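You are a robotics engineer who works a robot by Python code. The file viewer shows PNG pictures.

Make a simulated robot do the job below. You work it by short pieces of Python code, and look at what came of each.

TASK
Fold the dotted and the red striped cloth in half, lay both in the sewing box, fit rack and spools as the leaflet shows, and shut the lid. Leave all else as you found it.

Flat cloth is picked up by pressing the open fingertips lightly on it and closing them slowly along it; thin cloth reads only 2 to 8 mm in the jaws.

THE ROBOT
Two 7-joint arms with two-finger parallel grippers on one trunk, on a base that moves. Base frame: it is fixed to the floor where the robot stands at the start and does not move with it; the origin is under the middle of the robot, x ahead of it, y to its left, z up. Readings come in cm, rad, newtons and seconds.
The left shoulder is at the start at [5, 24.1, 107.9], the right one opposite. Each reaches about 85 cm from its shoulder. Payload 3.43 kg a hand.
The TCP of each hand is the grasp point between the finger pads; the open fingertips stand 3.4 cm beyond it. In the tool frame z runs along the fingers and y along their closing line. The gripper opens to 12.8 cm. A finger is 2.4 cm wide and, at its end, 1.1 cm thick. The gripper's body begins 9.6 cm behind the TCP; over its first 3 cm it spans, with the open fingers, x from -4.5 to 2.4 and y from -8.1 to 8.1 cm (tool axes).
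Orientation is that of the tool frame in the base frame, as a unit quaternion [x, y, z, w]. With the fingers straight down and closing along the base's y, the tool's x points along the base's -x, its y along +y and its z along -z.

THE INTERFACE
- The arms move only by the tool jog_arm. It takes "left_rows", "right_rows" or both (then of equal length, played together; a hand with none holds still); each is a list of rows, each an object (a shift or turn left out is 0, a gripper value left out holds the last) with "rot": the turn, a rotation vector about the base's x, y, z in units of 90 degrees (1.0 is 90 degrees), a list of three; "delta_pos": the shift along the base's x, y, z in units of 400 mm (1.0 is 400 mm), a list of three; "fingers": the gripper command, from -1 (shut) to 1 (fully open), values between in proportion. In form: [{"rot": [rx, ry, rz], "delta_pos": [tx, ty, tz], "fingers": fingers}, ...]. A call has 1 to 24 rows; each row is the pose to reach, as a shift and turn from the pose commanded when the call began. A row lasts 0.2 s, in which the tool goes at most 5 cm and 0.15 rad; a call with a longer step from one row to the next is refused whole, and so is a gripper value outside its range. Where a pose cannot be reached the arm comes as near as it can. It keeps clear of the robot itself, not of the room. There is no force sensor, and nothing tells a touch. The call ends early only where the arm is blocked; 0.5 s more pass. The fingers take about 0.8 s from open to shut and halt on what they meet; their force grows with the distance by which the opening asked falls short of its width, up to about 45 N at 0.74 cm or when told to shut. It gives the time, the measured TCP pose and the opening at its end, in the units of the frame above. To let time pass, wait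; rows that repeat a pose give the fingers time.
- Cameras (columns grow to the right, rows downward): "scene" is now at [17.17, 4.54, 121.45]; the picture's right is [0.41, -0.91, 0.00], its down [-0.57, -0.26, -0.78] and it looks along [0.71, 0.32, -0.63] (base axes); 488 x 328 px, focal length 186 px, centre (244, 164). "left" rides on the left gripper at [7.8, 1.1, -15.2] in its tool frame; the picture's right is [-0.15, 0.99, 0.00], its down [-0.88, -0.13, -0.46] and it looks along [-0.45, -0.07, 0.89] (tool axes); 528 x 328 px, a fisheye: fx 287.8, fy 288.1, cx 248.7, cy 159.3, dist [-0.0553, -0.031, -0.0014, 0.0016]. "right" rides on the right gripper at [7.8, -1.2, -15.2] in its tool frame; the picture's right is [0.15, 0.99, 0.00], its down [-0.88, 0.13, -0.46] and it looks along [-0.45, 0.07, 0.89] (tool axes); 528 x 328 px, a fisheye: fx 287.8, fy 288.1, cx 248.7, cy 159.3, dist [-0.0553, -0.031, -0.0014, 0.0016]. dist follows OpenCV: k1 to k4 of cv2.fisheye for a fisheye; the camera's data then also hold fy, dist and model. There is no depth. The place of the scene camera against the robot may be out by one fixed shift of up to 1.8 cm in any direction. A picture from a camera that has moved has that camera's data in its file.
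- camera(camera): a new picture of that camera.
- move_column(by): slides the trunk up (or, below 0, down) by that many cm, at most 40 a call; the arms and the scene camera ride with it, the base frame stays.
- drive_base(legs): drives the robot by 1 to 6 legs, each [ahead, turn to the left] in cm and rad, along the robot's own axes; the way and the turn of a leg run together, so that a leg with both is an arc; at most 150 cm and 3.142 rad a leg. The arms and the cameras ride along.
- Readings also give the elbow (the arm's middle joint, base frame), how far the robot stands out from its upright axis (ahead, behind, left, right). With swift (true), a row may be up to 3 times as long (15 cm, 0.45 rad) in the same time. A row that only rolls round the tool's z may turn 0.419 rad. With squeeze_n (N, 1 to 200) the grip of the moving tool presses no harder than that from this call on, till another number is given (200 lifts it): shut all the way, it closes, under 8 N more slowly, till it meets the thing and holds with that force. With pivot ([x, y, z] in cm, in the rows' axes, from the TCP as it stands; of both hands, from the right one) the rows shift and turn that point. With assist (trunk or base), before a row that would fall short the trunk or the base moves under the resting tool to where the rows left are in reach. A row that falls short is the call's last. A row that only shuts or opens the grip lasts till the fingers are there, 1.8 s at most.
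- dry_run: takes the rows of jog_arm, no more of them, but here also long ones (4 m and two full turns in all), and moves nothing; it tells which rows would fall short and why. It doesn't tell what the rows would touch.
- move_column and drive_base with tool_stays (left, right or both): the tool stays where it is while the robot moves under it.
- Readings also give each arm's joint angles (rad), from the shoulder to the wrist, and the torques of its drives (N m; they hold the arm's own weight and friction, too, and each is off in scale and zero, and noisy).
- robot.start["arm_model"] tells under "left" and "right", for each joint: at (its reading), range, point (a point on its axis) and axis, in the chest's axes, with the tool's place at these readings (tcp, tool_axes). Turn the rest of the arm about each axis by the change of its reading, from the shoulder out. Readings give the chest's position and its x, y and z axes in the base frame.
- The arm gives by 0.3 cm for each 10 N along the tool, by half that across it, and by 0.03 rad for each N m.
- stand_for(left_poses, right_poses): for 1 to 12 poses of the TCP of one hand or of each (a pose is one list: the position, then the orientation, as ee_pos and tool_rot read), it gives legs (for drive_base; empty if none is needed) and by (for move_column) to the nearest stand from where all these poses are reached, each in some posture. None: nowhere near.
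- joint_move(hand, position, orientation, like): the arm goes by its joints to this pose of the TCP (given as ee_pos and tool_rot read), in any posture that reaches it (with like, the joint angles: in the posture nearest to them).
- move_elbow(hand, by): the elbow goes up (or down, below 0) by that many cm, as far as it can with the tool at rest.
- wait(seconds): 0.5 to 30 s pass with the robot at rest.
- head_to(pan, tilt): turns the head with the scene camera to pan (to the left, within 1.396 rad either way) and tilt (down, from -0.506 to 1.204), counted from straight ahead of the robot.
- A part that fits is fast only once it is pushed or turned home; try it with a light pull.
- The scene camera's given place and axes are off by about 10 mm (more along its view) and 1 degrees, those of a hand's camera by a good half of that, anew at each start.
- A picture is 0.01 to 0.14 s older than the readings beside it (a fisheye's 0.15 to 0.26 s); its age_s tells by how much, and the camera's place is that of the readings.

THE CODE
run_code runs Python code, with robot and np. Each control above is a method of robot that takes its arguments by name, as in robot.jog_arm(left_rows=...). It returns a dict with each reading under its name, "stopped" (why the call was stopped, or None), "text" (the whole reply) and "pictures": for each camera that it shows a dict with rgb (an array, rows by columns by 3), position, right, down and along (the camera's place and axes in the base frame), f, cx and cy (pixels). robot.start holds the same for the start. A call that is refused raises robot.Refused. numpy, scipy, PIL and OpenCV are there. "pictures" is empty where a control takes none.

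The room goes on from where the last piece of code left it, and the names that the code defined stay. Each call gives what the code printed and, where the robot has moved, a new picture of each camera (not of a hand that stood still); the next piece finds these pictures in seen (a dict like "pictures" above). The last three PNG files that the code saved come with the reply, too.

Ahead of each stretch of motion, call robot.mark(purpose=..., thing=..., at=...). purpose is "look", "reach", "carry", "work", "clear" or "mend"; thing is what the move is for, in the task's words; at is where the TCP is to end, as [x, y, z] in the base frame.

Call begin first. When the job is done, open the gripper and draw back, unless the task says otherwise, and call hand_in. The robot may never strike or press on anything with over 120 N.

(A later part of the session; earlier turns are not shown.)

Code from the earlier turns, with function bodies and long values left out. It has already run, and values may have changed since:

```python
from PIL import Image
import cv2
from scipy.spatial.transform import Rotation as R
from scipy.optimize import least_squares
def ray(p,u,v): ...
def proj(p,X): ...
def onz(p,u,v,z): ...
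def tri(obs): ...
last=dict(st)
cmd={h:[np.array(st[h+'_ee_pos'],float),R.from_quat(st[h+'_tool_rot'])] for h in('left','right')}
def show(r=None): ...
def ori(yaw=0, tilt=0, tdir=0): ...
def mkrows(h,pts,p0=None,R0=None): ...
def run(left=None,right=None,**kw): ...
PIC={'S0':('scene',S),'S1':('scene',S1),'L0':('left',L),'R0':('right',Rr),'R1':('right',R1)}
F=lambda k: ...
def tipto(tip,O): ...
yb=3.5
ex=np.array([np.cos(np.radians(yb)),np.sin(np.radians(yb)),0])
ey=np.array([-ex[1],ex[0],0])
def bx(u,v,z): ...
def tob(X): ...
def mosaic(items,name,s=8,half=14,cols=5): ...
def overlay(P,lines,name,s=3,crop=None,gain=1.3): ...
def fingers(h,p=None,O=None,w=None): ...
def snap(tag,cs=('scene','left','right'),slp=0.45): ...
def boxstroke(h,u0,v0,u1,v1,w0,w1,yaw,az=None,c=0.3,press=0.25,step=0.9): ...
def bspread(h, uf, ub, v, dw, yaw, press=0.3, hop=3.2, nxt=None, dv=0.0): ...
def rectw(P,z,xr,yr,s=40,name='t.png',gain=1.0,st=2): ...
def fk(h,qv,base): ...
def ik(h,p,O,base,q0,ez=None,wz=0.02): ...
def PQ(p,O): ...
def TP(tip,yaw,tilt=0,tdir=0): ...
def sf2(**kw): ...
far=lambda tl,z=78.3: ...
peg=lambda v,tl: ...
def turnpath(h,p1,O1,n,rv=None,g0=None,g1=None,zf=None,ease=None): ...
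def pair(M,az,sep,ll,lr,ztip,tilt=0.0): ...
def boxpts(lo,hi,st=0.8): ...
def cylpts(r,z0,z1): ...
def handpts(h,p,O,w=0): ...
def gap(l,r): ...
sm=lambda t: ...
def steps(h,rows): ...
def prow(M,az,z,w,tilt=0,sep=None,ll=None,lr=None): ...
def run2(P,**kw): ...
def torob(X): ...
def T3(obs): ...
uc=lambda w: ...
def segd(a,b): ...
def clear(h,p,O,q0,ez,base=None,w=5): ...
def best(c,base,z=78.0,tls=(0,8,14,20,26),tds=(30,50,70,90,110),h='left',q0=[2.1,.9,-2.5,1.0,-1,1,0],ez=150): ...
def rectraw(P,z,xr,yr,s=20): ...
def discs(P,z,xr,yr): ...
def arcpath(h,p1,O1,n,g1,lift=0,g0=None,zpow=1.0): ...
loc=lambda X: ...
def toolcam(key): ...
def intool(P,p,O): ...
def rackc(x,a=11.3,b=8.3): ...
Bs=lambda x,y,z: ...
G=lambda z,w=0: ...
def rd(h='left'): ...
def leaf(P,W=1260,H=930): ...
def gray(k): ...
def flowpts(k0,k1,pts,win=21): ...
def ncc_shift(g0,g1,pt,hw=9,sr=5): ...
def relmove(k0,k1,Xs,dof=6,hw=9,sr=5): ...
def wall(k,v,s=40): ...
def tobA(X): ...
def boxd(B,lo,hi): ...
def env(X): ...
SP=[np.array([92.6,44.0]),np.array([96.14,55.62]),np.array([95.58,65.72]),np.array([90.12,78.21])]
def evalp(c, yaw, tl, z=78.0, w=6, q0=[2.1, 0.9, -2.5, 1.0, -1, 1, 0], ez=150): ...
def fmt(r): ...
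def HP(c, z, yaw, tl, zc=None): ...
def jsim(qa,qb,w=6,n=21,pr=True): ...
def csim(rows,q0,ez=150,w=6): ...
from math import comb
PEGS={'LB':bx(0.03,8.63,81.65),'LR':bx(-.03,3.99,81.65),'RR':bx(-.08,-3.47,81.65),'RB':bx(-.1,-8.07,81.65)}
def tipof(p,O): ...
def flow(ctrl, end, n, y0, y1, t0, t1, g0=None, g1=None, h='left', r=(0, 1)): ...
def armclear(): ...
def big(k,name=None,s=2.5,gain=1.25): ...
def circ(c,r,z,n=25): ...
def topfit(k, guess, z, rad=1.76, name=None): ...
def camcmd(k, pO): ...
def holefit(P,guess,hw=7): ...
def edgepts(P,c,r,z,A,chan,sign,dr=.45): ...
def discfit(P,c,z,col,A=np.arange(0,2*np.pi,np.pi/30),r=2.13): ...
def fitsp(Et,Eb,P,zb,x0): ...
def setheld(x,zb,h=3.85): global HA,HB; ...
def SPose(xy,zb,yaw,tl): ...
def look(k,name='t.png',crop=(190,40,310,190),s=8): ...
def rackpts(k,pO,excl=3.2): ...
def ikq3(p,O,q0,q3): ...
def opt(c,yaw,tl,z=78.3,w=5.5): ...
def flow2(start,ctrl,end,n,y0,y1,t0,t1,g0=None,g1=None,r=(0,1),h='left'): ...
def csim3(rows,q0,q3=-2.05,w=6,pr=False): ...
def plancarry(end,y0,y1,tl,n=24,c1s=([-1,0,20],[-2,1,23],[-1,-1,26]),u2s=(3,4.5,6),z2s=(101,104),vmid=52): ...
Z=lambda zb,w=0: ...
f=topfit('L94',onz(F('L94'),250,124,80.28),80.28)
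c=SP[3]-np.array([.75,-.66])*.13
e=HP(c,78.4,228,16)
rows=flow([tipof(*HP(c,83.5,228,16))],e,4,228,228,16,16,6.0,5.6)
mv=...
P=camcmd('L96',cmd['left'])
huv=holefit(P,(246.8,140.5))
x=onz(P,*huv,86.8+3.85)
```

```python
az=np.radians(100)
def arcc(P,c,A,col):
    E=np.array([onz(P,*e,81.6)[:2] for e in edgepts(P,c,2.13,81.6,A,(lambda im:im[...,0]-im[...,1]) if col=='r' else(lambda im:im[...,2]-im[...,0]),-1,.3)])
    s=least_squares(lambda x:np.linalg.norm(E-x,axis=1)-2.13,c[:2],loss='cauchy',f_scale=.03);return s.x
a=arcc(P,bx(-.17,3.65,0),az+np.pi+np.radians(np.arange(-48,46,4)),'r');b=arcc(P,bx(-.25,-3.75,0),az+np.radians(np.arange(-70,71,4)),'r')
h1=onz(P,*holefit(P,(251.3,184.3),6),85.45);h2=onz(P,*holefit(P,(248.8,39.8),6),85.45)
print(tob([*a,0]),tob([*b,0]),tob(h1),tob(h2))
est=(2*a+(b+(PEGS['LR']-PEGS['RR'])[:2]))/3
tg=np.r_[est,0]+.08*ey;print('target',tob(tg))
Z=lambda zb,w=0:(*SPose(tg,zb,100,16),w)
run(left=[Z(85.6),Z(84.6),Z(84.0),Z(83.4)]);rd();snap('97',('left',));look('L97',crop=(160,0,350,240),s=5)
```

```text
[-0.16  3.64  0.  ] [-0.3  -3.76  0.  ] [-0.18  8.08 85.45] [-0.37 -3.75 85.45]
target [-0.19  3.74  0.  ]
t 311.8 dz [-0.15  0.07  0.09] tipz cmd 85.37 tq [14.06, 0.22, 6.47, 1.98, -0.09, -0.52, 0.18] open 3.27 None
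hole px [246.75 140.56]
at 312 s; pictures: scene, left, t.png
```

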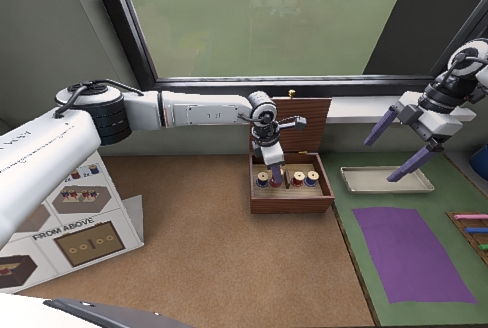

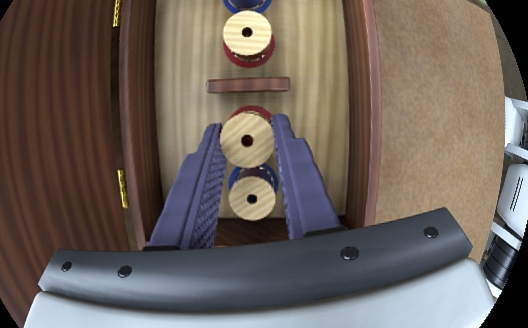

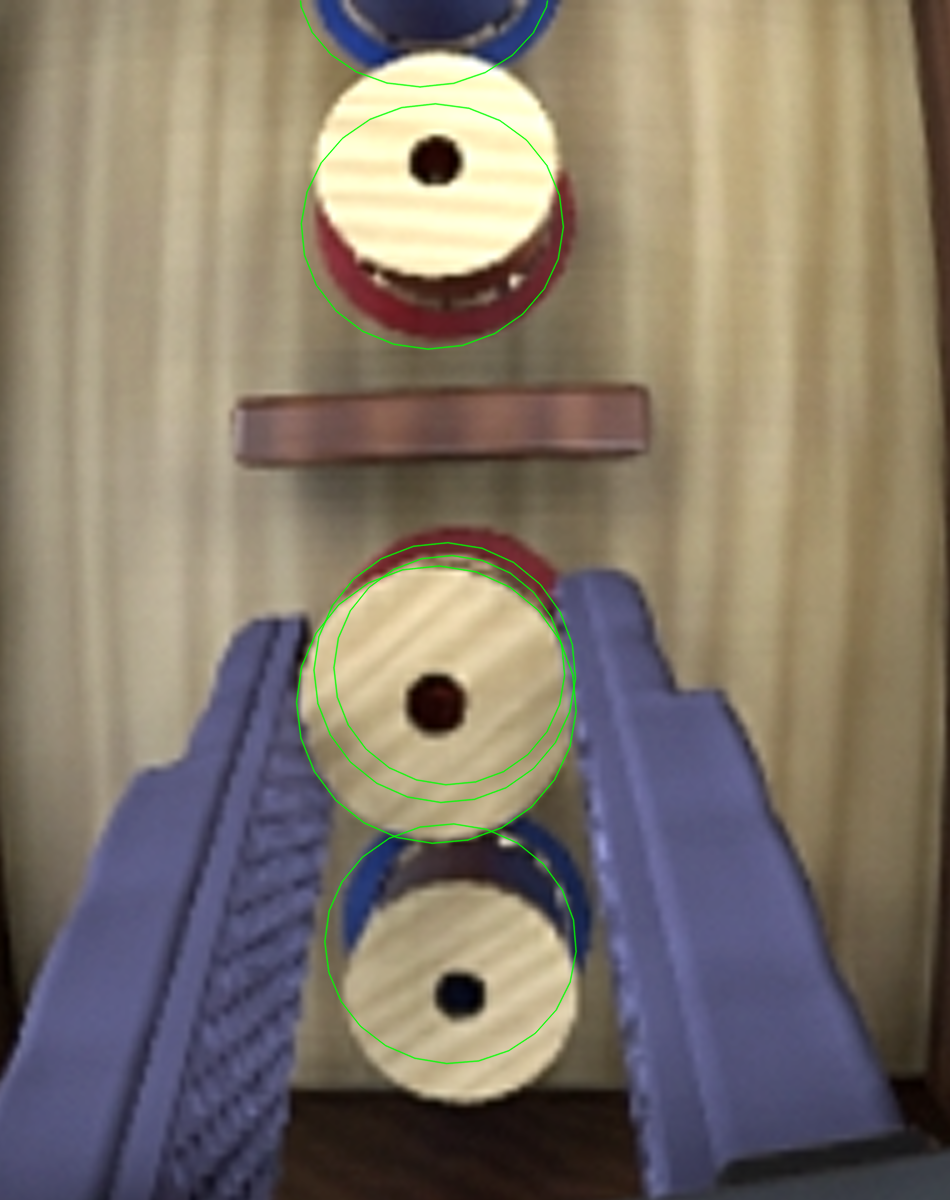

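```python
tg=bx(-.22,3.74,0)
robot.mark(purpose='work',thing='second red spool',at=list(map(float,Z(81.6)[0])))
run(left=[Z(82.6),Z(81.8),Z(81.2),Z(80.7)]);rd();snap('98');look('L98',crop=(160,0,350,240),s=5)
kn=bx(14.4,.25,106.5);res=[]
for k in PIC:
    P=F(k)
    if (kn-P['position'])@P['along']<3: continue
    u,v=proj(P,kn);h,w=np.asarray(P['rgb']).shape[:2]
    if 8<u<w-8 and 8<v<(h if k[0]=='S' else 235): res.append((round(P['f']/np.linalg.norm(kn-P['position']),1),k))
res.sort(reverse=True);print(res)
```

```text
t 312.9 dz [-0.    0.04  0.74] tipz cmd 82.67 tq [8.49, -0.73, 3.04, 0.69, -0.26, -0.51, 0.09] open 3.27 None
hole px [246.73 140.55]
[(np.float64(16.4), 'R34'), (np.float64(3.4), 'S55'), (np.float64(3.4), 'S54'), (np.float64(3.4), 'S53'), (np.float64(3.4), 'S52'), (np.float64(3.1), 'S98'), (np.float64(3.1), 'S96'), (np.float64(3.1), 'S95'), (np.float64(3.1), 'S94'), (np.float64(3.1), 'S91'), (np.float64(3.1), 'S90'), (np.float64(3.1), 'S89'), (np.float64(3.1), 'S86'), (np.float64(3.1), 'S85'), (np.float64(3.1), 'S84'), (np.float64(3.1), 'S83'), (np.float64(3.1), 'S75'), (np.float64(3.1), 'S74'), (np.float64(3.1), 'S73'), (np.float64(3.1), 'S72'), (np.float64(3.1), 'S71'), (np.float64(3.1), 'S64'), (np.float64(3.1), 'S61'), (np.float64(3.1), 'S60'), (np.float64(3.1), 'S59'), (np.float64(3.1), 'S57'), (np.float64(3.1), 'S56'), (np.float64(2.6), 'S50'), (np.float64(2.6), 'S49'), (np.float64(2.6), 'S48'), (np.float64(2.6), 'S47'), (np.float64(2.6), 'S46'), (np.float64(2.6), 'S45'), (np.float64(2.6), 'S44'), (np.float64(2.6), 'S43'), (np.float64(2.6), 'S42'), (np.float64(2.6), 'S41'), (np.float64(2.6), 'S40'), (np.float64(2.6), 'S39'), (np.float64(2.6), 'S38'), (np.float64(2.6), 'S37'), (np.float64(2.6), 'S36'), (np.float64(2.6), 'S35'), (np.float64(2.6), 'S34'),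 (np.float64(2.6), 'S33'), (np.float64(2.6), 'S32'), (np.float64(2.6), 'S31'), (np.float64(2.6), 'S30a'), (np.float64(2.6), 'S30'), (np.float64(2.6), 'S29'), (np.float64(2.1), 'S0')]
at 313 s; pictures: scene, left, t.png
```

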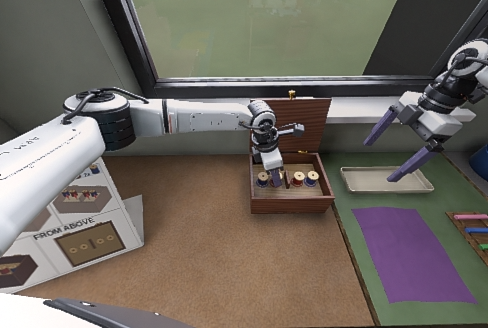

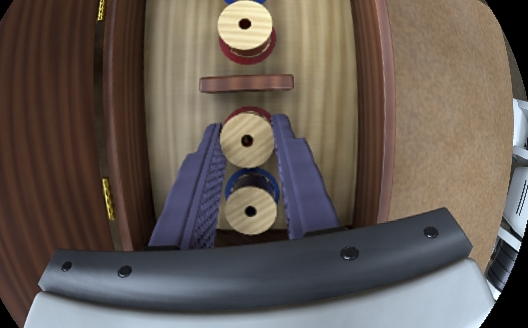

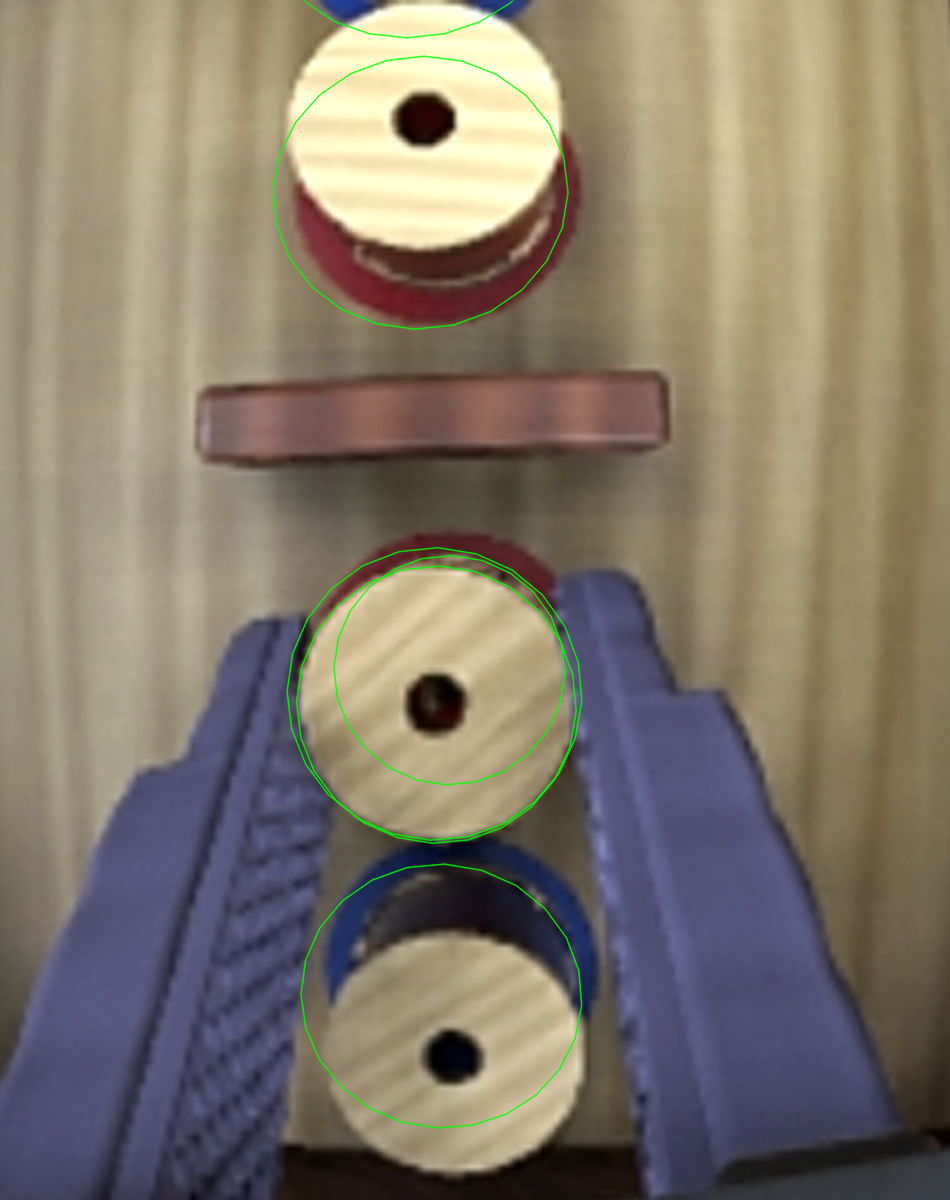

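```python
big('R34','vR.png',s=3)
mosaic([(k,kn,'') for k in['S0','S29','S45','S52','S57','S94']],'m.png',s=18,half=13,cols=3)
```

```text
at 313 s; pictures: vR.png, m.png
```

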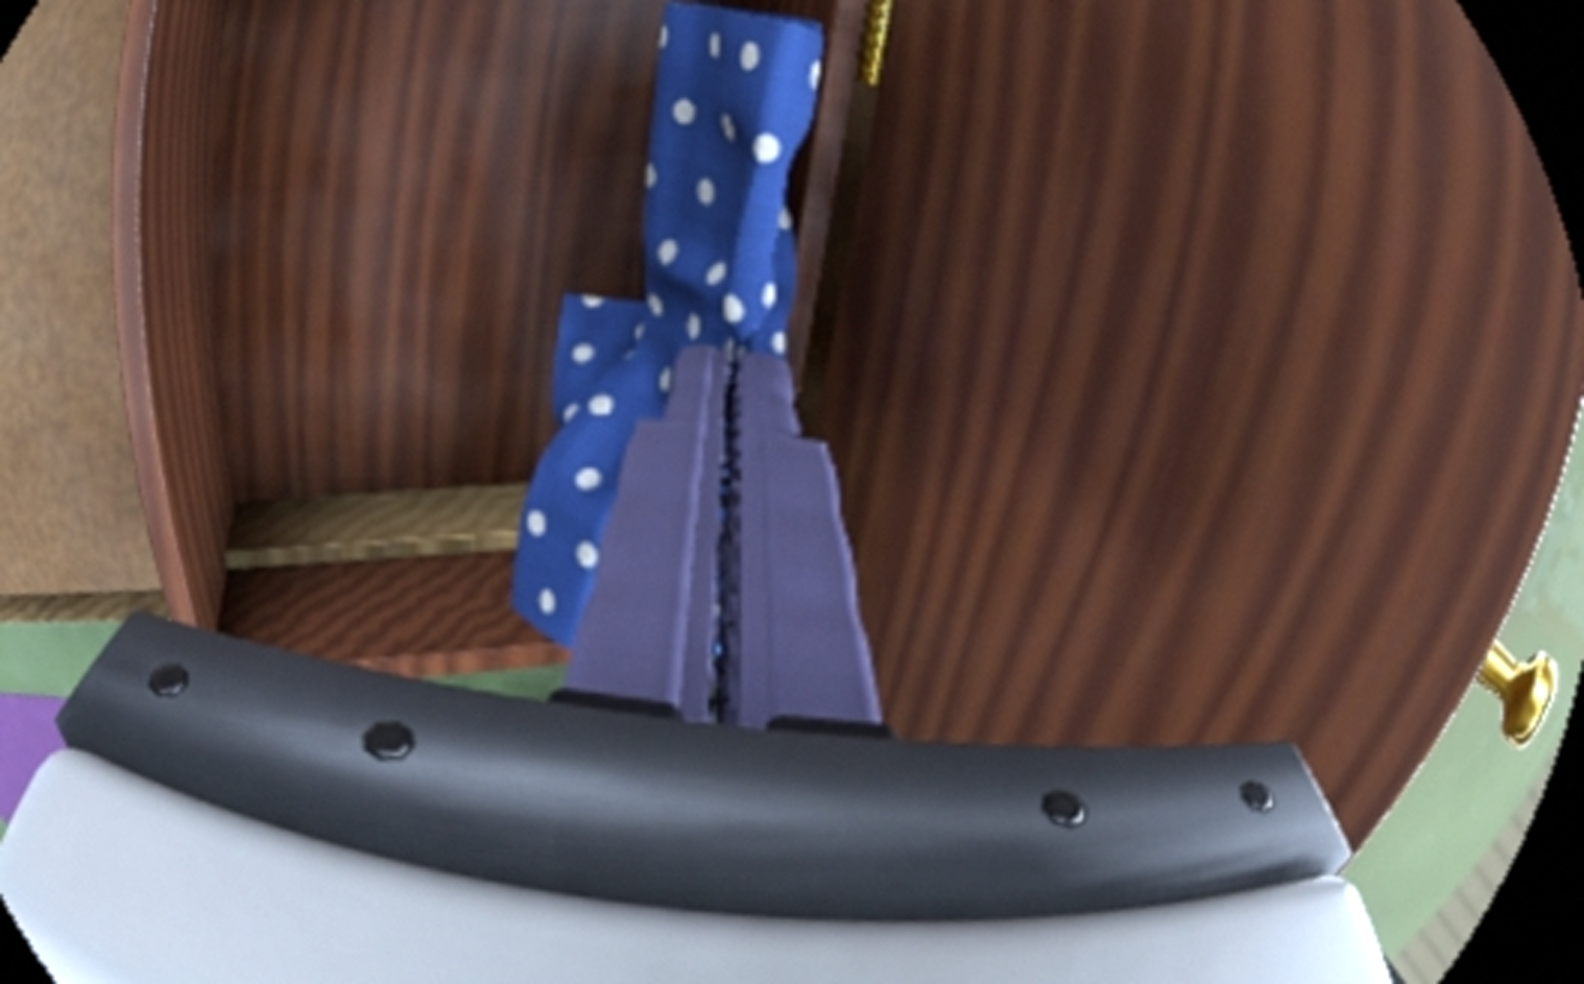

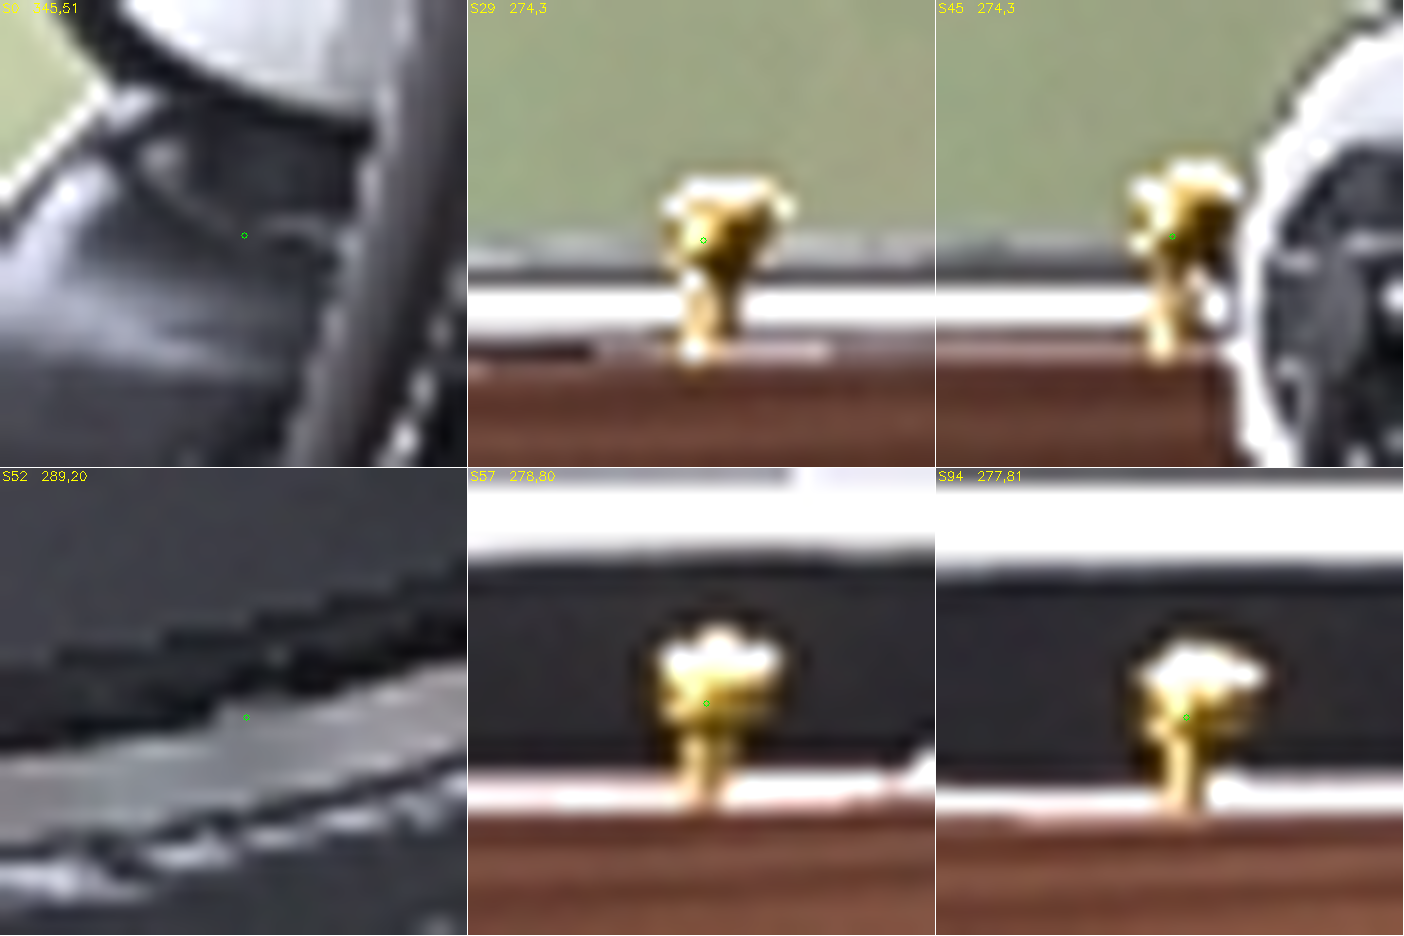

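```python
ob=[(F('R34'),1531/3-.33,697/3-.33),(F('S29'),274+(727-468)/18-.5,3+222/18-.5),(F('S57'),278+(720-468)/18-.5,80+(683-468)/18-.5),(F('S94'),277+(1200-936)/18-.5,81+(695-468)/18-.5)]
X,e=tri(ob);print('knob',tob(X),e)
ob=[(F('R34'),1489/3-.33,660/3-.33),(F('S29'),274+(708-468)/18-.5,3+352/18-.5),(F('S57'),278+(706-468)/18-.5,80+(797-468)/18-.5)]
X2,e=tri(ob);print('stem foot',tob(X2),e)
# brass hinge pixels in hand pictures
obs=[]
for k in['L71','L75','L76','L77','L86','L87','L88','L91','L92','L96','L97','L98','R34','R64','R98','R56']:
    P=F(k);im=np.asarray(P['rgb']).astype(float);m=((im[...,0]-im[...,2]>70)&(im[...,1]>.72*im[...,0])&(im[...,2]<.45*im[...,1])).astype(np.uint8)
    m=cv2.morphologyEx(m,cv2.MORPH_CLOSE,np.ones((5,5)))
    n,lab,st,cen=cv2.connectedComponentsWithStats(m)
    for i in range(1,n):
        if st[i,4]<25: continue
        B=tob(onz(P,*cen[i],86.4))
        if abs(B[0]-9.7)<1.5 and 4<abs(B[1])<9: obs.append((k,cen[i],B,st[i,4]));print(k,cen[i].round(1),B,st[i,4],tob(P['position']))
def f(x):
    r=[]
    for k,cn,B,a in obs:
        o,d=ray(F(k),*cn);o=tobA(o);d=np.array([d@ex,d@ey,d[2]]);r.append(o[0]+d[0]*(x[1]-o[2])/d[2]-x[0])
    return r
s=least_squares(f,[9.7,86.4],loss='soft_l1',f_scale=.1);print(s.x,np.round(s.fun,2))
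```

```text
knob [ 14.4   -0.05 106.83] [array([ 1.6, -3.9]), array([-0.1, -0.4]), array([0.5, 0.1]), array([0.4, 0.2])]
stem foot [ 13.4    0.09 105.32] [array([ 0.9, -3. ]), array([ 0.1, -0.4]), array([0.5, 0.3])]
L75 [40.4 18.9] [ 9.37 -7.   86.4 ] 53 [ -4.64  -2.34 103.76]
L75 [133.3 148.1] [ 9.36  7.09 86.4 ] 69 [ -4.64  -2.34 103.76]
L76 [14.4 25.9] [ 9.36 -7.48 86.4 ] 34 [ -4.38  -2.   100.43]
L76 [123.4 174.8] [ 9.43  7.23 86.4 ] 90 [ -4.38  -2.   100.43]
L77 [ 2.4 40.8] [ 9.34 -6.92 86.4 ] 46 [-4.38 -1.91 98.7 ]
L77 [118.2 191.9] [ 9.33  7.33 86.4 ] 109 [-4.38 -1.91 98.7 ]
L86 [135.7 159.6] [ 9.66 -6.77 86.4 ] 60 [ -1.45  -8.45 108.38]
L88 [102.5 169.7] [ 9.32 -6.9  86.4 ] 111 [ -1.66  -8.74 102.84]
L91 [131.3 108.2] [ 9.5  -6.83 86.4 ] 74 [ -1.34  -6.   108.21]
L92 [112.1 109.9] [ 9.26 -6.82 86.4 ] 107 [ -1.48  -6.05 104.79]
L96 [133.5  15. ] [ 9.19 -7.35 86.4 ] 26 [ -1.51   1.03 108.31]
L97 [116.8  12.4] [ 9.1  -6.48 86.4 ] 71 [ -1.53   1.18 105.01]
L97 [122.5 188. ] [ 9.18  7.02 86.4 ] 72 [ -1.53   1.18 105.01]
L98 [101.6   8.4] [ 9.39 -6.4  86.4 ] 58 [ -1.38   1.17 102.87]
L98 [107.8 198.3] [ 9.49  7.03 86.4 ] 83 [ -1.38   1.17 102.87]
[ 9.3  86.46] [ 0.02  0.01  0.01  0.07 -0.03 -0.04  0.33 -0.02  0.17 -0.08 -0.14 -0.23 -0.15  0.05  0.15]
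at 313 s; pictures: none, as the robot has not moved
```

```python
HU,HZ=9.45,86.45
KN=np.array([14.6,0.15,106.9])
def KP(u,v,z,tilt,over=1.0):
    # grasp point 'over' cm behind the finger tips
    O=ori(yb,tilt,yb);return tipto(bx(u,v,z)+O.apply([0,0,over]),O),O
def flows(start,ctrl,end,n,g0,g1,r=(0,1)):
    P=np.array([tipof(*start[:2])]+[np.array(c,float) for c in ctrl]+[tipof(*end)]);m=len(P)-1
    ts=np.linspace(0,1,400);Cv=sum(comb(m,i)*(ts**i*(1-ts)**(m-i))[:,None]*P[i] for i in range(m+1))
    L=np.r_[0,np.cumsum(np.linalg.norm(np.diff(Cv,axis=0),axis=1))];rv=(end[1]*start[1].inv()).as_rotvec();out=[]
    for i in range(1,n+1):
        t=i/n;s=.7*t+.3*sm(t);tp=np.array([np.interp(s*L[-1],L,Cv[:,k]) for k in range(3)])
        a=np.clip((t-r[0])/(r[1]-r[0]),0,1);a=.85*a+.15*sm(a);O=R.from_rotvec(rv*a)*start[1]
        out.append((tipto(tp,O),O,g0+(g1-g0)*t))
    return out
rel=[Z(81.3),Z(81.5,5.2),Z(81.5,5.2),Z(83.6,5.2),Z(86.4,5.2)]
end=KP(*KN,45,over=-4.5);t0=tipof(*rel[-1][:2])
mv=flows(rel[-1],[t0+[0,0,10],bx(4,0.5,109)],end,16,5.2,5.5)
print(steps('left',rel+mv),csim3(rel+mv,last['left_joint angles'],-1.65,pr=True))
def arc(kn,phis,tilts,w=0,over=1.0):
    Rk=np.hypot(kn[0]-HU,kn[2]-HZ)
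    return [(*KP(HU+Rk*np.sin(np.radians(f)),kn[1],HZ+Rk*np.cos(np.radians(f)),t,over),w) for f,t in zip(phis,tilts)]
f0=np.degrees(np.arctan2(KN[0]-HU,KN[2]-HZ));print(f0)
ar=arc(KN,np.linspace(f0,-90,11),np.linspace(45,30,11))
qv=np.array([1.7,.2,-1.65,1.1,-1.5,1,-1.9])
for r_ in ar:
    qv,e,pts=ikq3(r_[0],r_[1],qv,-1.65);print(np.round(qv,2),round(e,2),np.round(pts[5],1),round(gap((r_[0],r_[1],2),(*cmd['right'],12.8)),1))
print(robot.dry_run(left_rows=mkrows('left',(rel+mv)[1::2]+[mv[-1]]+ar))['text'])
```

```text
[-0.2  3.4 83.3] {'wall': 12.1, 'sill': 8.5, 'leaf': 33.4, 'lid': 5.2, 'fore': 17.9, '-e': -0.0, '-reach': -50.5}
[-0.2  3.4 83.5] {'wall': 12.1, 'sill': 8.5, 'leaf': 33.4, 'lid': 5.6, 'fore': 18.0, '-e': -0.0, '-reach': -50.4}
[-0.2  3.4 83.5] {'wall': 12.1, 'sill': 8.5, 'leaf': 33.4, 'lid': 5.6, 'fore': 18.0, '-e': -0.0, '-reach': -50.4}
[-0.2  3.4 85.6] {'wall': 12.1, 'sill': 8.5, 'leaf': 34.0, 'lid': 6.1, 'fore': 18.6, '-e': -0.0, '-reach': -49.9}
[-0.2  3.4 88.4] {'wall': 12.1, 'sill': 9.2, 'leaf': 34.8, 'lid': 6.7, 'fore': 19.7, '-e': -0.0, '-reach': -49.4}
[-0.2  3.4 89.6] {'wall': 12.5, 'sill': 9.9, 'leaf': 36.2, 'lid': 7.0, 'fore': 20.9, '-e': -0.0, '-reach': -49.4}
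[-0.1  3.3 91. ] {'wall': 12.7, 'sill': 10.8, 'leaf': 37.6, 'lid': 7.2, 'fore': 22.2, '-e': -0.0, '-reach': -49.5}
[ 0.   3.2 92.6] {'wall': 12.8, 'sill': 10.7, 'leaf': 39.1, 'lid': 7.3, 'fore': 23.6, '-e': -0.0, '-reach': -49.5}
[ 0.3  3.1 94.3] {'wall': 13.0, 'sill': 10.6, 'leaf': 40.3, 'lid': 7.5, 'fore': 25.1, '-e': -0.0, '-reach': -49.7}
[ 0.6  2.9 96. ] {'wall': 13.2, 'sill': 10.5, 'leaf': 41.1, 'lid': 7.7, 'fore': 26.6, '-e': -0.0, '-reach': -49.9}
[ 1.   2.7 97.8] {'wall': 13.5, 'sill': 10.2, 'leaf': 41.7, 'lid': 7.8, 'fore': 28.1, '-e': -0.0, '-reach': -50.1}
[ 1.6  2.4 99.6] {'wall': 13.4, 'sill': 10.2, 'leaf': 42.2, 'lid': 7.8, 'fore': 29.6, '-e': -0.0, '-reach': -50.4}
[  2.3   2.1 101.4] {'wall': 12.9, 'sill': 10.4, 'leaf': 42.7, 'lid': 7.7, 'fore': 30.9, '-e': -0.0, '-reach': -50.7}
[  3.1   1.8 103.1] {'wall': 12.3, 'sill': 10.8, 'leaf': 43.3, 'lid': 7.6, 'fore': 32.0, '-e': -0.0, '-reach': -50.9}
[  4.    1.5 104.7] {'wall': 11.7, 'sill': 11.4, 'leaf': 43.9, 'lid': 7.3, 'fore': 33.0, '-e': -0.0, '-reach': -51.2}
[  5.1   1.2 106.2] {'wall': 10.9, 'sill': 12.0, 'leaf': 44.5, 'lid': 7.0, 'fore': 33.7, '-e': -0.0, '-reach': -51.4}
[  6.3   0.8 107.4] {'wall': 10.1, 'sill': 12.6, 'leaf': 45.2, 'lid': 6.8, 'fore': 34.1, '-e': -0.0, '-reach': -51.5}
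[  7.5   0.6 108.5] {'wall': 9.1, 'sill': 12.7, 'leaf': 45.8, 'lid': 6.2, 'fore': 34.2, '-e': -0.0, '-reach': -51.6}
[  8.9   0.4 109.3] {'wall': 8.2, 'sill': 12.7, 'leaf': 45.9, 'lid': 5.6, 'fore': 34.1, '-e': -0.0, '-reach': -51.6}
[ 10.2   0.2 109.8] {'wall': 7.2, 'sill': 12.5, 'leaf': 45.6, 'lid': 5.1, 'fore': 33.6, '-e': -0.0, '-reach': -51.5}
[ 11.4   0.2 110.1] {'wall': 6.3, 'sill': 12.2, 'leaf': 45.4, 'lid': 4.5, 'fore': 33.0, '-e': -0.0, '-reach': -51.3}
(np.float64(2.8000000000000114), 0.12882281963264763) ({'wall': 6.3, 'sill': 8.5, 'leaf': 33.4, 'lid': 4.5, 'fore': 17.9, '-e': -0.0, '-reach': -51.6}, array([ 1.78,  0.11, -1.65,  1.28, -2.14,  1.51, -1.64]))
14.13508600272994
[ 1.68  0.09 -1.65  1.14 -2.22  1.41 -1.71] 0.0 [ 85.5  -4.4 125.3] 14.8
[ 1.72  0.11 -1.65  1.28 -2.17  1.49 -1.63] 0.0 [ 82.2  -4.6 126.4] 14.6
[ 1.74  0.12 -1.65  1.4  -2.13  1.56 -1.54] 0.0 [ 78.9  -4.8 126.7] 14.6
[ 1.74  0.12 -1.65  1.51 -2.1   1.61 -1.45] 0.0 [ 75.7  -5.  126.4] 14.6
[ 1.73  0.11 -1.65  1.6  -2.08  1.66 -1.36] 0.0 [ 72.7  -5.2 125.4] 15.1
[ 1.69  0.09 -1.65  1.67 -2.08  1.7  -1.27] 0.0 [ 70.   -5.4 123.7] 15.5
[ 1.63  0.07 -1.65  1.72 -2.11  1.73 -1.2 ] 0.0 [ 67.8  -5.5 121.5] 15.9
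[ 1.54  0.05 -1.65  1.75 -2.16  1.76 -1.15] 0.0 [ 66.   -5.6 118.8] 16.4
[ 1.43  0.04 -1.65  1.76 -2.24  1.77 -1.14] 0.0 [ 64.9  -5.7 115.8] 17.4
[ 1.31  0.03 -1.65  1.74 -2.34  1.77 -1.15] 0.0 [ 64.5  -5.7 112.4] 17.4
[ 1.21  0.04 -1.65  1.69 -2.43  1.73 -1.18] 0.0 [ 64.7  -5.7 109. ] 17.2
every row is in reach
at 313 s; pictures: scene
```

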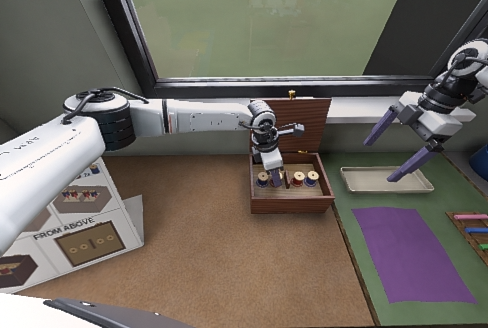

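```python
end=KP(*KN,42,over=-4.5)
mv=flows(rel[-1],[t0+[0,0,10],bx(4,0.5,109)],end,15,5.2,5.5);print(steps('left',rel+mv))
robot.mark(purpose='clear',thing='second red spool',at=list(map(float,rel[-1][0])))
run(left=rel)
robot.mark(purpose='reach',thing='lid',at=list(map(float,KP(*KN,42)[0])))
run(left=mv);show();snap('99')
LL=[[bx(HU+.3,v,HZ+.1),bx(14.1,v,104.9)] for v in(-12.05,12.55)]+[[bx(14.1,-12.05,104.9),bx(14.1,12.55,104.9)],[bx(HU,-9,HZ),bx(HU,9,HZ)],[bx(*KN)-1.1*ey,bx(*KN)+1.1*ey]]
overlay(F('L99'),LL,'t.png',s=3,gain=1.1)
a=np.asarray(F('S99')['rgb'])[60:230,210:380];Image.fromarray(cv2.resize(a,None,fx=6,fy=6,interpolation=cv2.INTER_CUBIC)).save('t2.png')
```

```text
(np.float64(2.8000000000000114), 0.1359993094849605)
t 318.1 stopped None base [34.71, 8.58, -0.252] chest [34.69, 8.88, 122.37]
left [98.53, -3.6, 112.98] z [ 0.67  0.04 -0.74] y [-0.06  1.   -0.  ] open 5.43 q [1.909, 0.077, -1.82, 1.229, -1.913, 1.389, -1.639] elb [74.04, 24.46, 132.36] tq [14.54, 2.19, 5.62, -2.07, -0.74, -0.16, 0.12]
right [88.27, -28.95, 98.32] z [-0.01  0.14 -0.99] y [-1.   -0.06  0.  ] open 12.78 q [1.597, 0.452, -1.672, 0.831, -1.353, 1.515, 1.63] elb [58.62, -34.14, 123.24] tq [17.96, 0.66, 4.82, 0.33, 0.15, 0.0, 0.08]
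at 318 s; pictures: scene, left, t.png, t2.png
```

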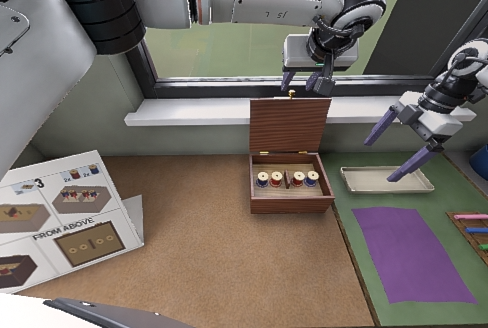

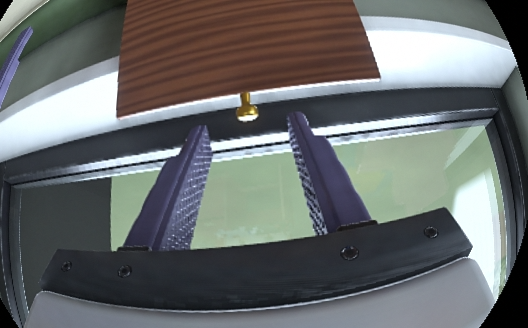

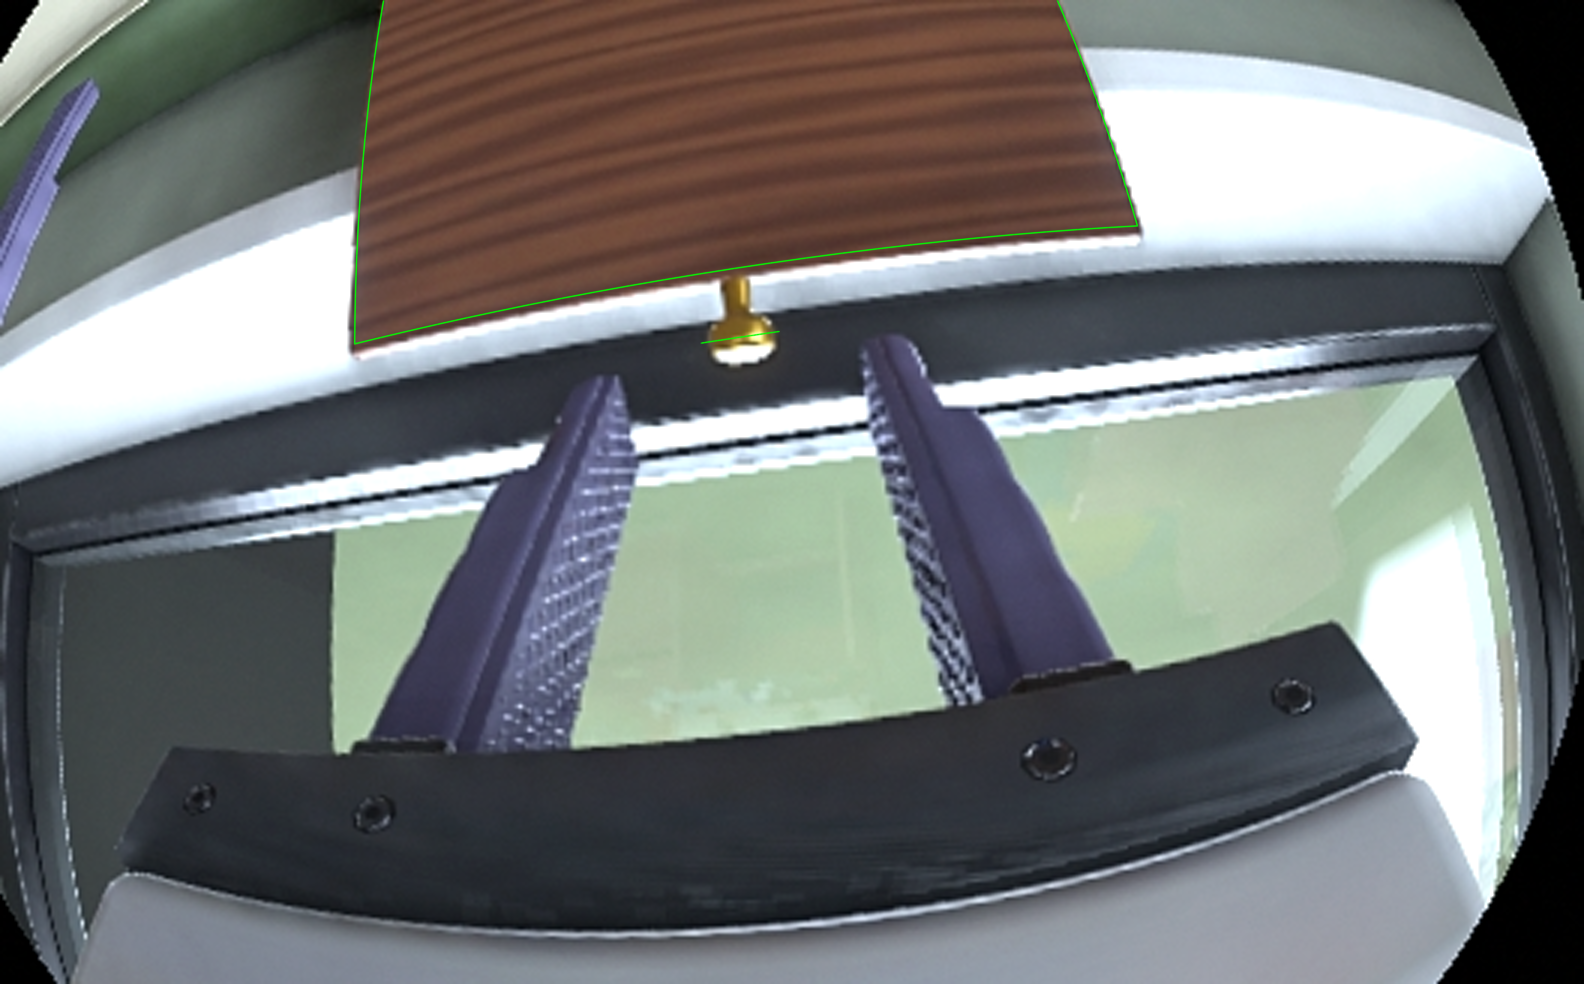

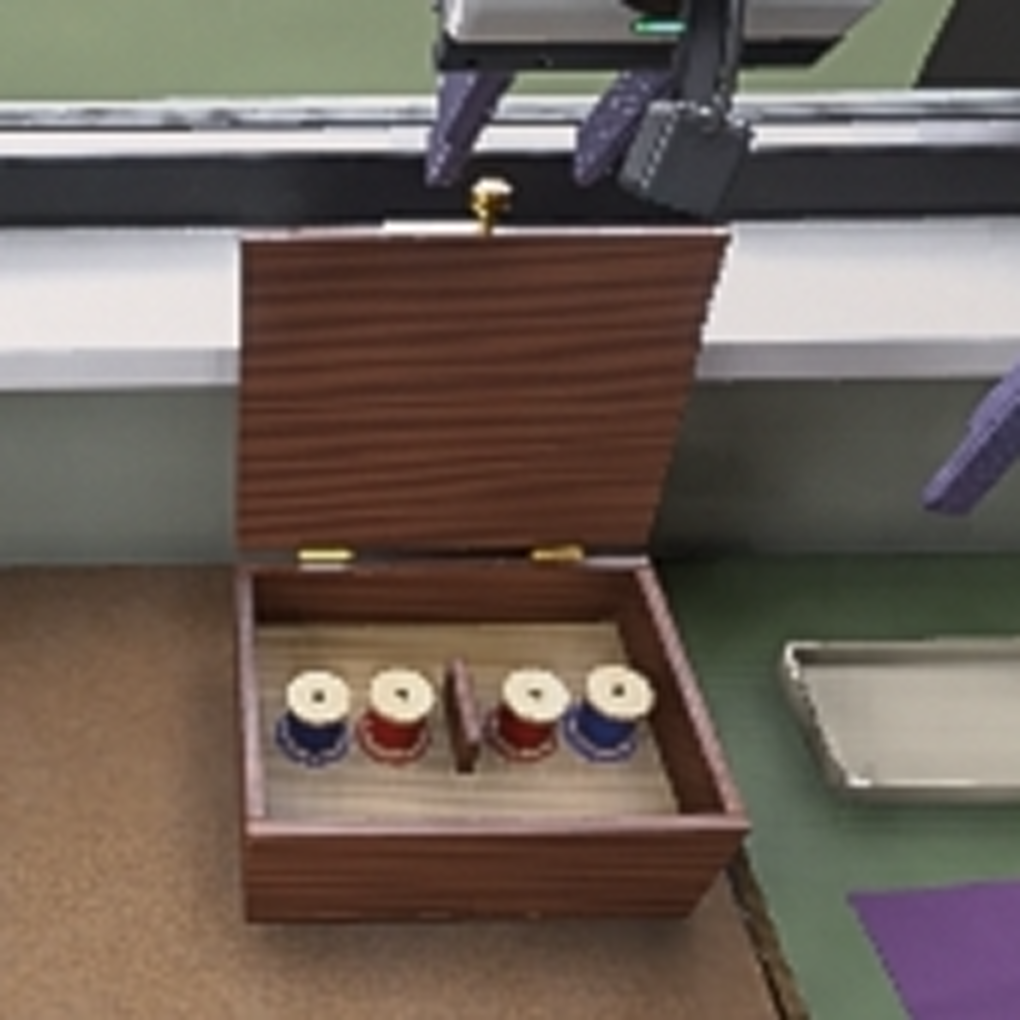

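```python
KN=np.array([14.6,0.22,107.05])
e=KP(*KN,42,over=1.0)
robot.mark(purpose='reach',thing='lid',at=list(map(float,e[0])))
run(left=[(*KP(*KN,42,over=-2.6),5.0),(*KP(*KN,42,over=-.4),4.4),(*e,3.8),(*e,2.6),(*e,0),(*e,0),(*e,0)],squeeze_n=14);rd();snap('100',('left','scene'))
overlay(F('L100'),LL+fingers('left'),'t.png',s=6,crop=(160,60,340,220),gain=1.1)
```

```text
t 321.9 dz [-0.08 -0.13  0.08] tipz cmd 106.31 tq [15.03, 2.88, 4.32, -1.91, -0.92, 0.25, 0.01] open 1.79 None
at 322 s; pictures: scene, left, t.png
```

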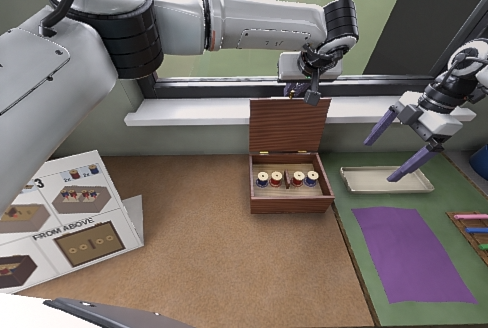

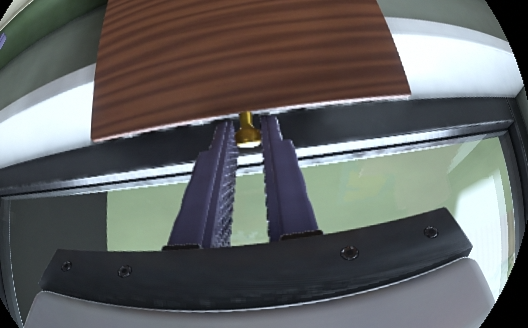

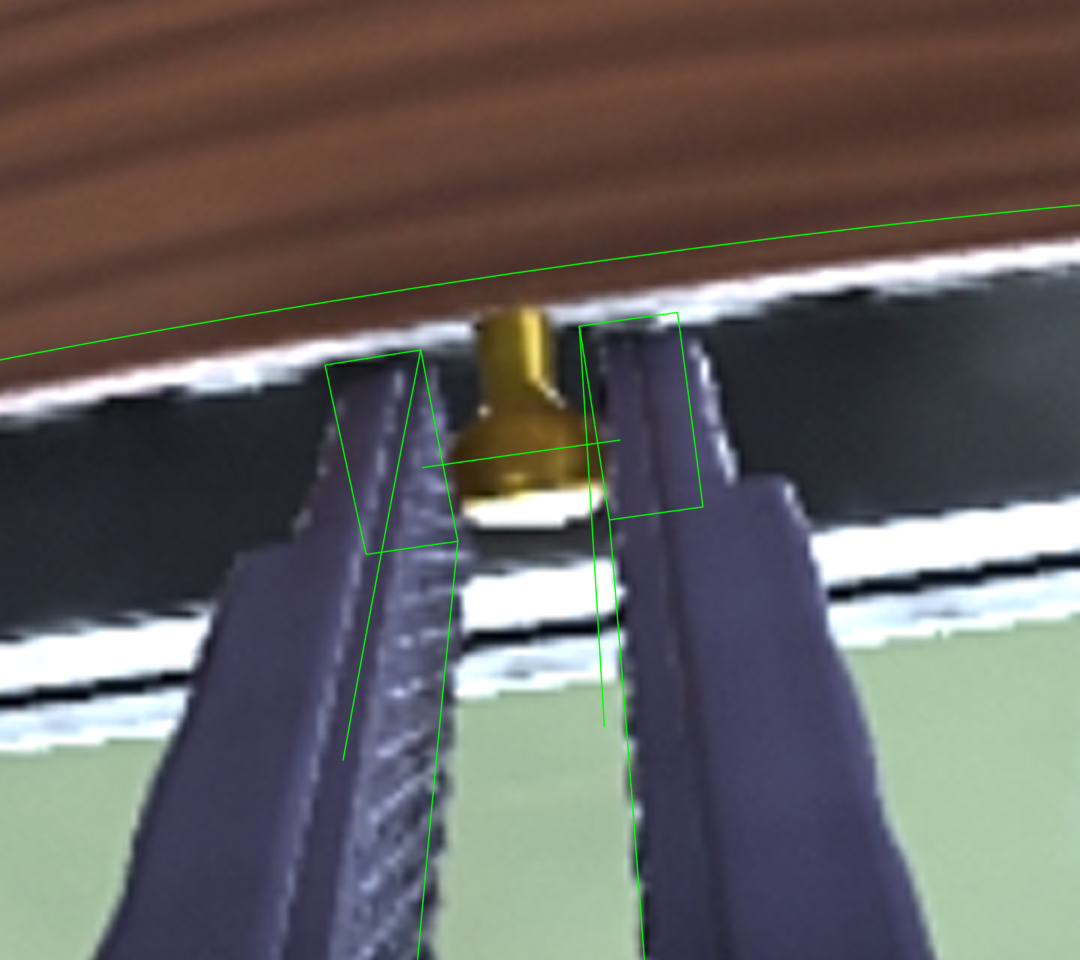

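```python
P=camcmd('L100',cmd['left']);print(proj(P,bx(*KN)))
f0=np.degrees(np.arctan2(KN[0]-HU,KN[2]-HZ));n=13
tt=np.arange(1,n+1)/n;ss=.45*tt+.55*sm(tt)
ar=arc(KN,f0+(-85-f0)*ss,42+(30-42)*ss);print(steps('left',ar),np.hypot(KN[0]-HU,KN[2]-HZ))
robot.mark(purpose='work',thing='lid',at=list(map(float,arc(KN,[-90],[30])[0][0])))
run(left=ar);rd();show();snap('101')
big('R101','vR.png',s=2.5)
overlay(F('L101'),fingers('left')+[[bx(-9.3,-12.05,86.1),bx(-9.3,12.55,86.1),bx(-9.3,12.55,76.43),bx(-9.3,-12.05,76.43),bx(-9.3,-12.05,86.1)]],'t.png',s=3,gain=1.1)
```

```text
[247.6  137.66]
(np.float64(3.5416112737494), 0.020514967047565582) 21.233993971930946
t 325.0 dz [0.25 0.01 0.13] tipz cmd 87.43 tq [9.96, -0.7, 6.15, 2.36, 0.88, -0.15, 0.08] open 1.8 None
t 325.0 stopped None base [34.71, 8.58, -0.252] chest [34.75, 8.86, 122.83]
left [76.67, -4.92, 90.51] z [ 0.51  0.03 -0.86] y [-0.06  1.   -0.  ] open 1.8 q [1.618, -0.065, -2.002, 1.707, -2.054, 1.428, -0.927] elb [74.47, 19.8, 123.31] tq [9.96, -0.7, 6.15, 2.36, 0.88, -0.15, 0.08]
right [88.31, -28.95, 98.28] z [-0.01  0.14 -0.99] y [-1.   -0.06  0.  ] open 12.78 q [1.592, 0.45, -1.674, 0.829, -1.354, 1.508, 1.628] elb [58.54, -34.14, 123.19] tq [17.89, 0.26, 4.9, 0.29, 0.16, 0.0, 0.07]
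at 325 s; pictures: scene, left, vR.png, t.png
```

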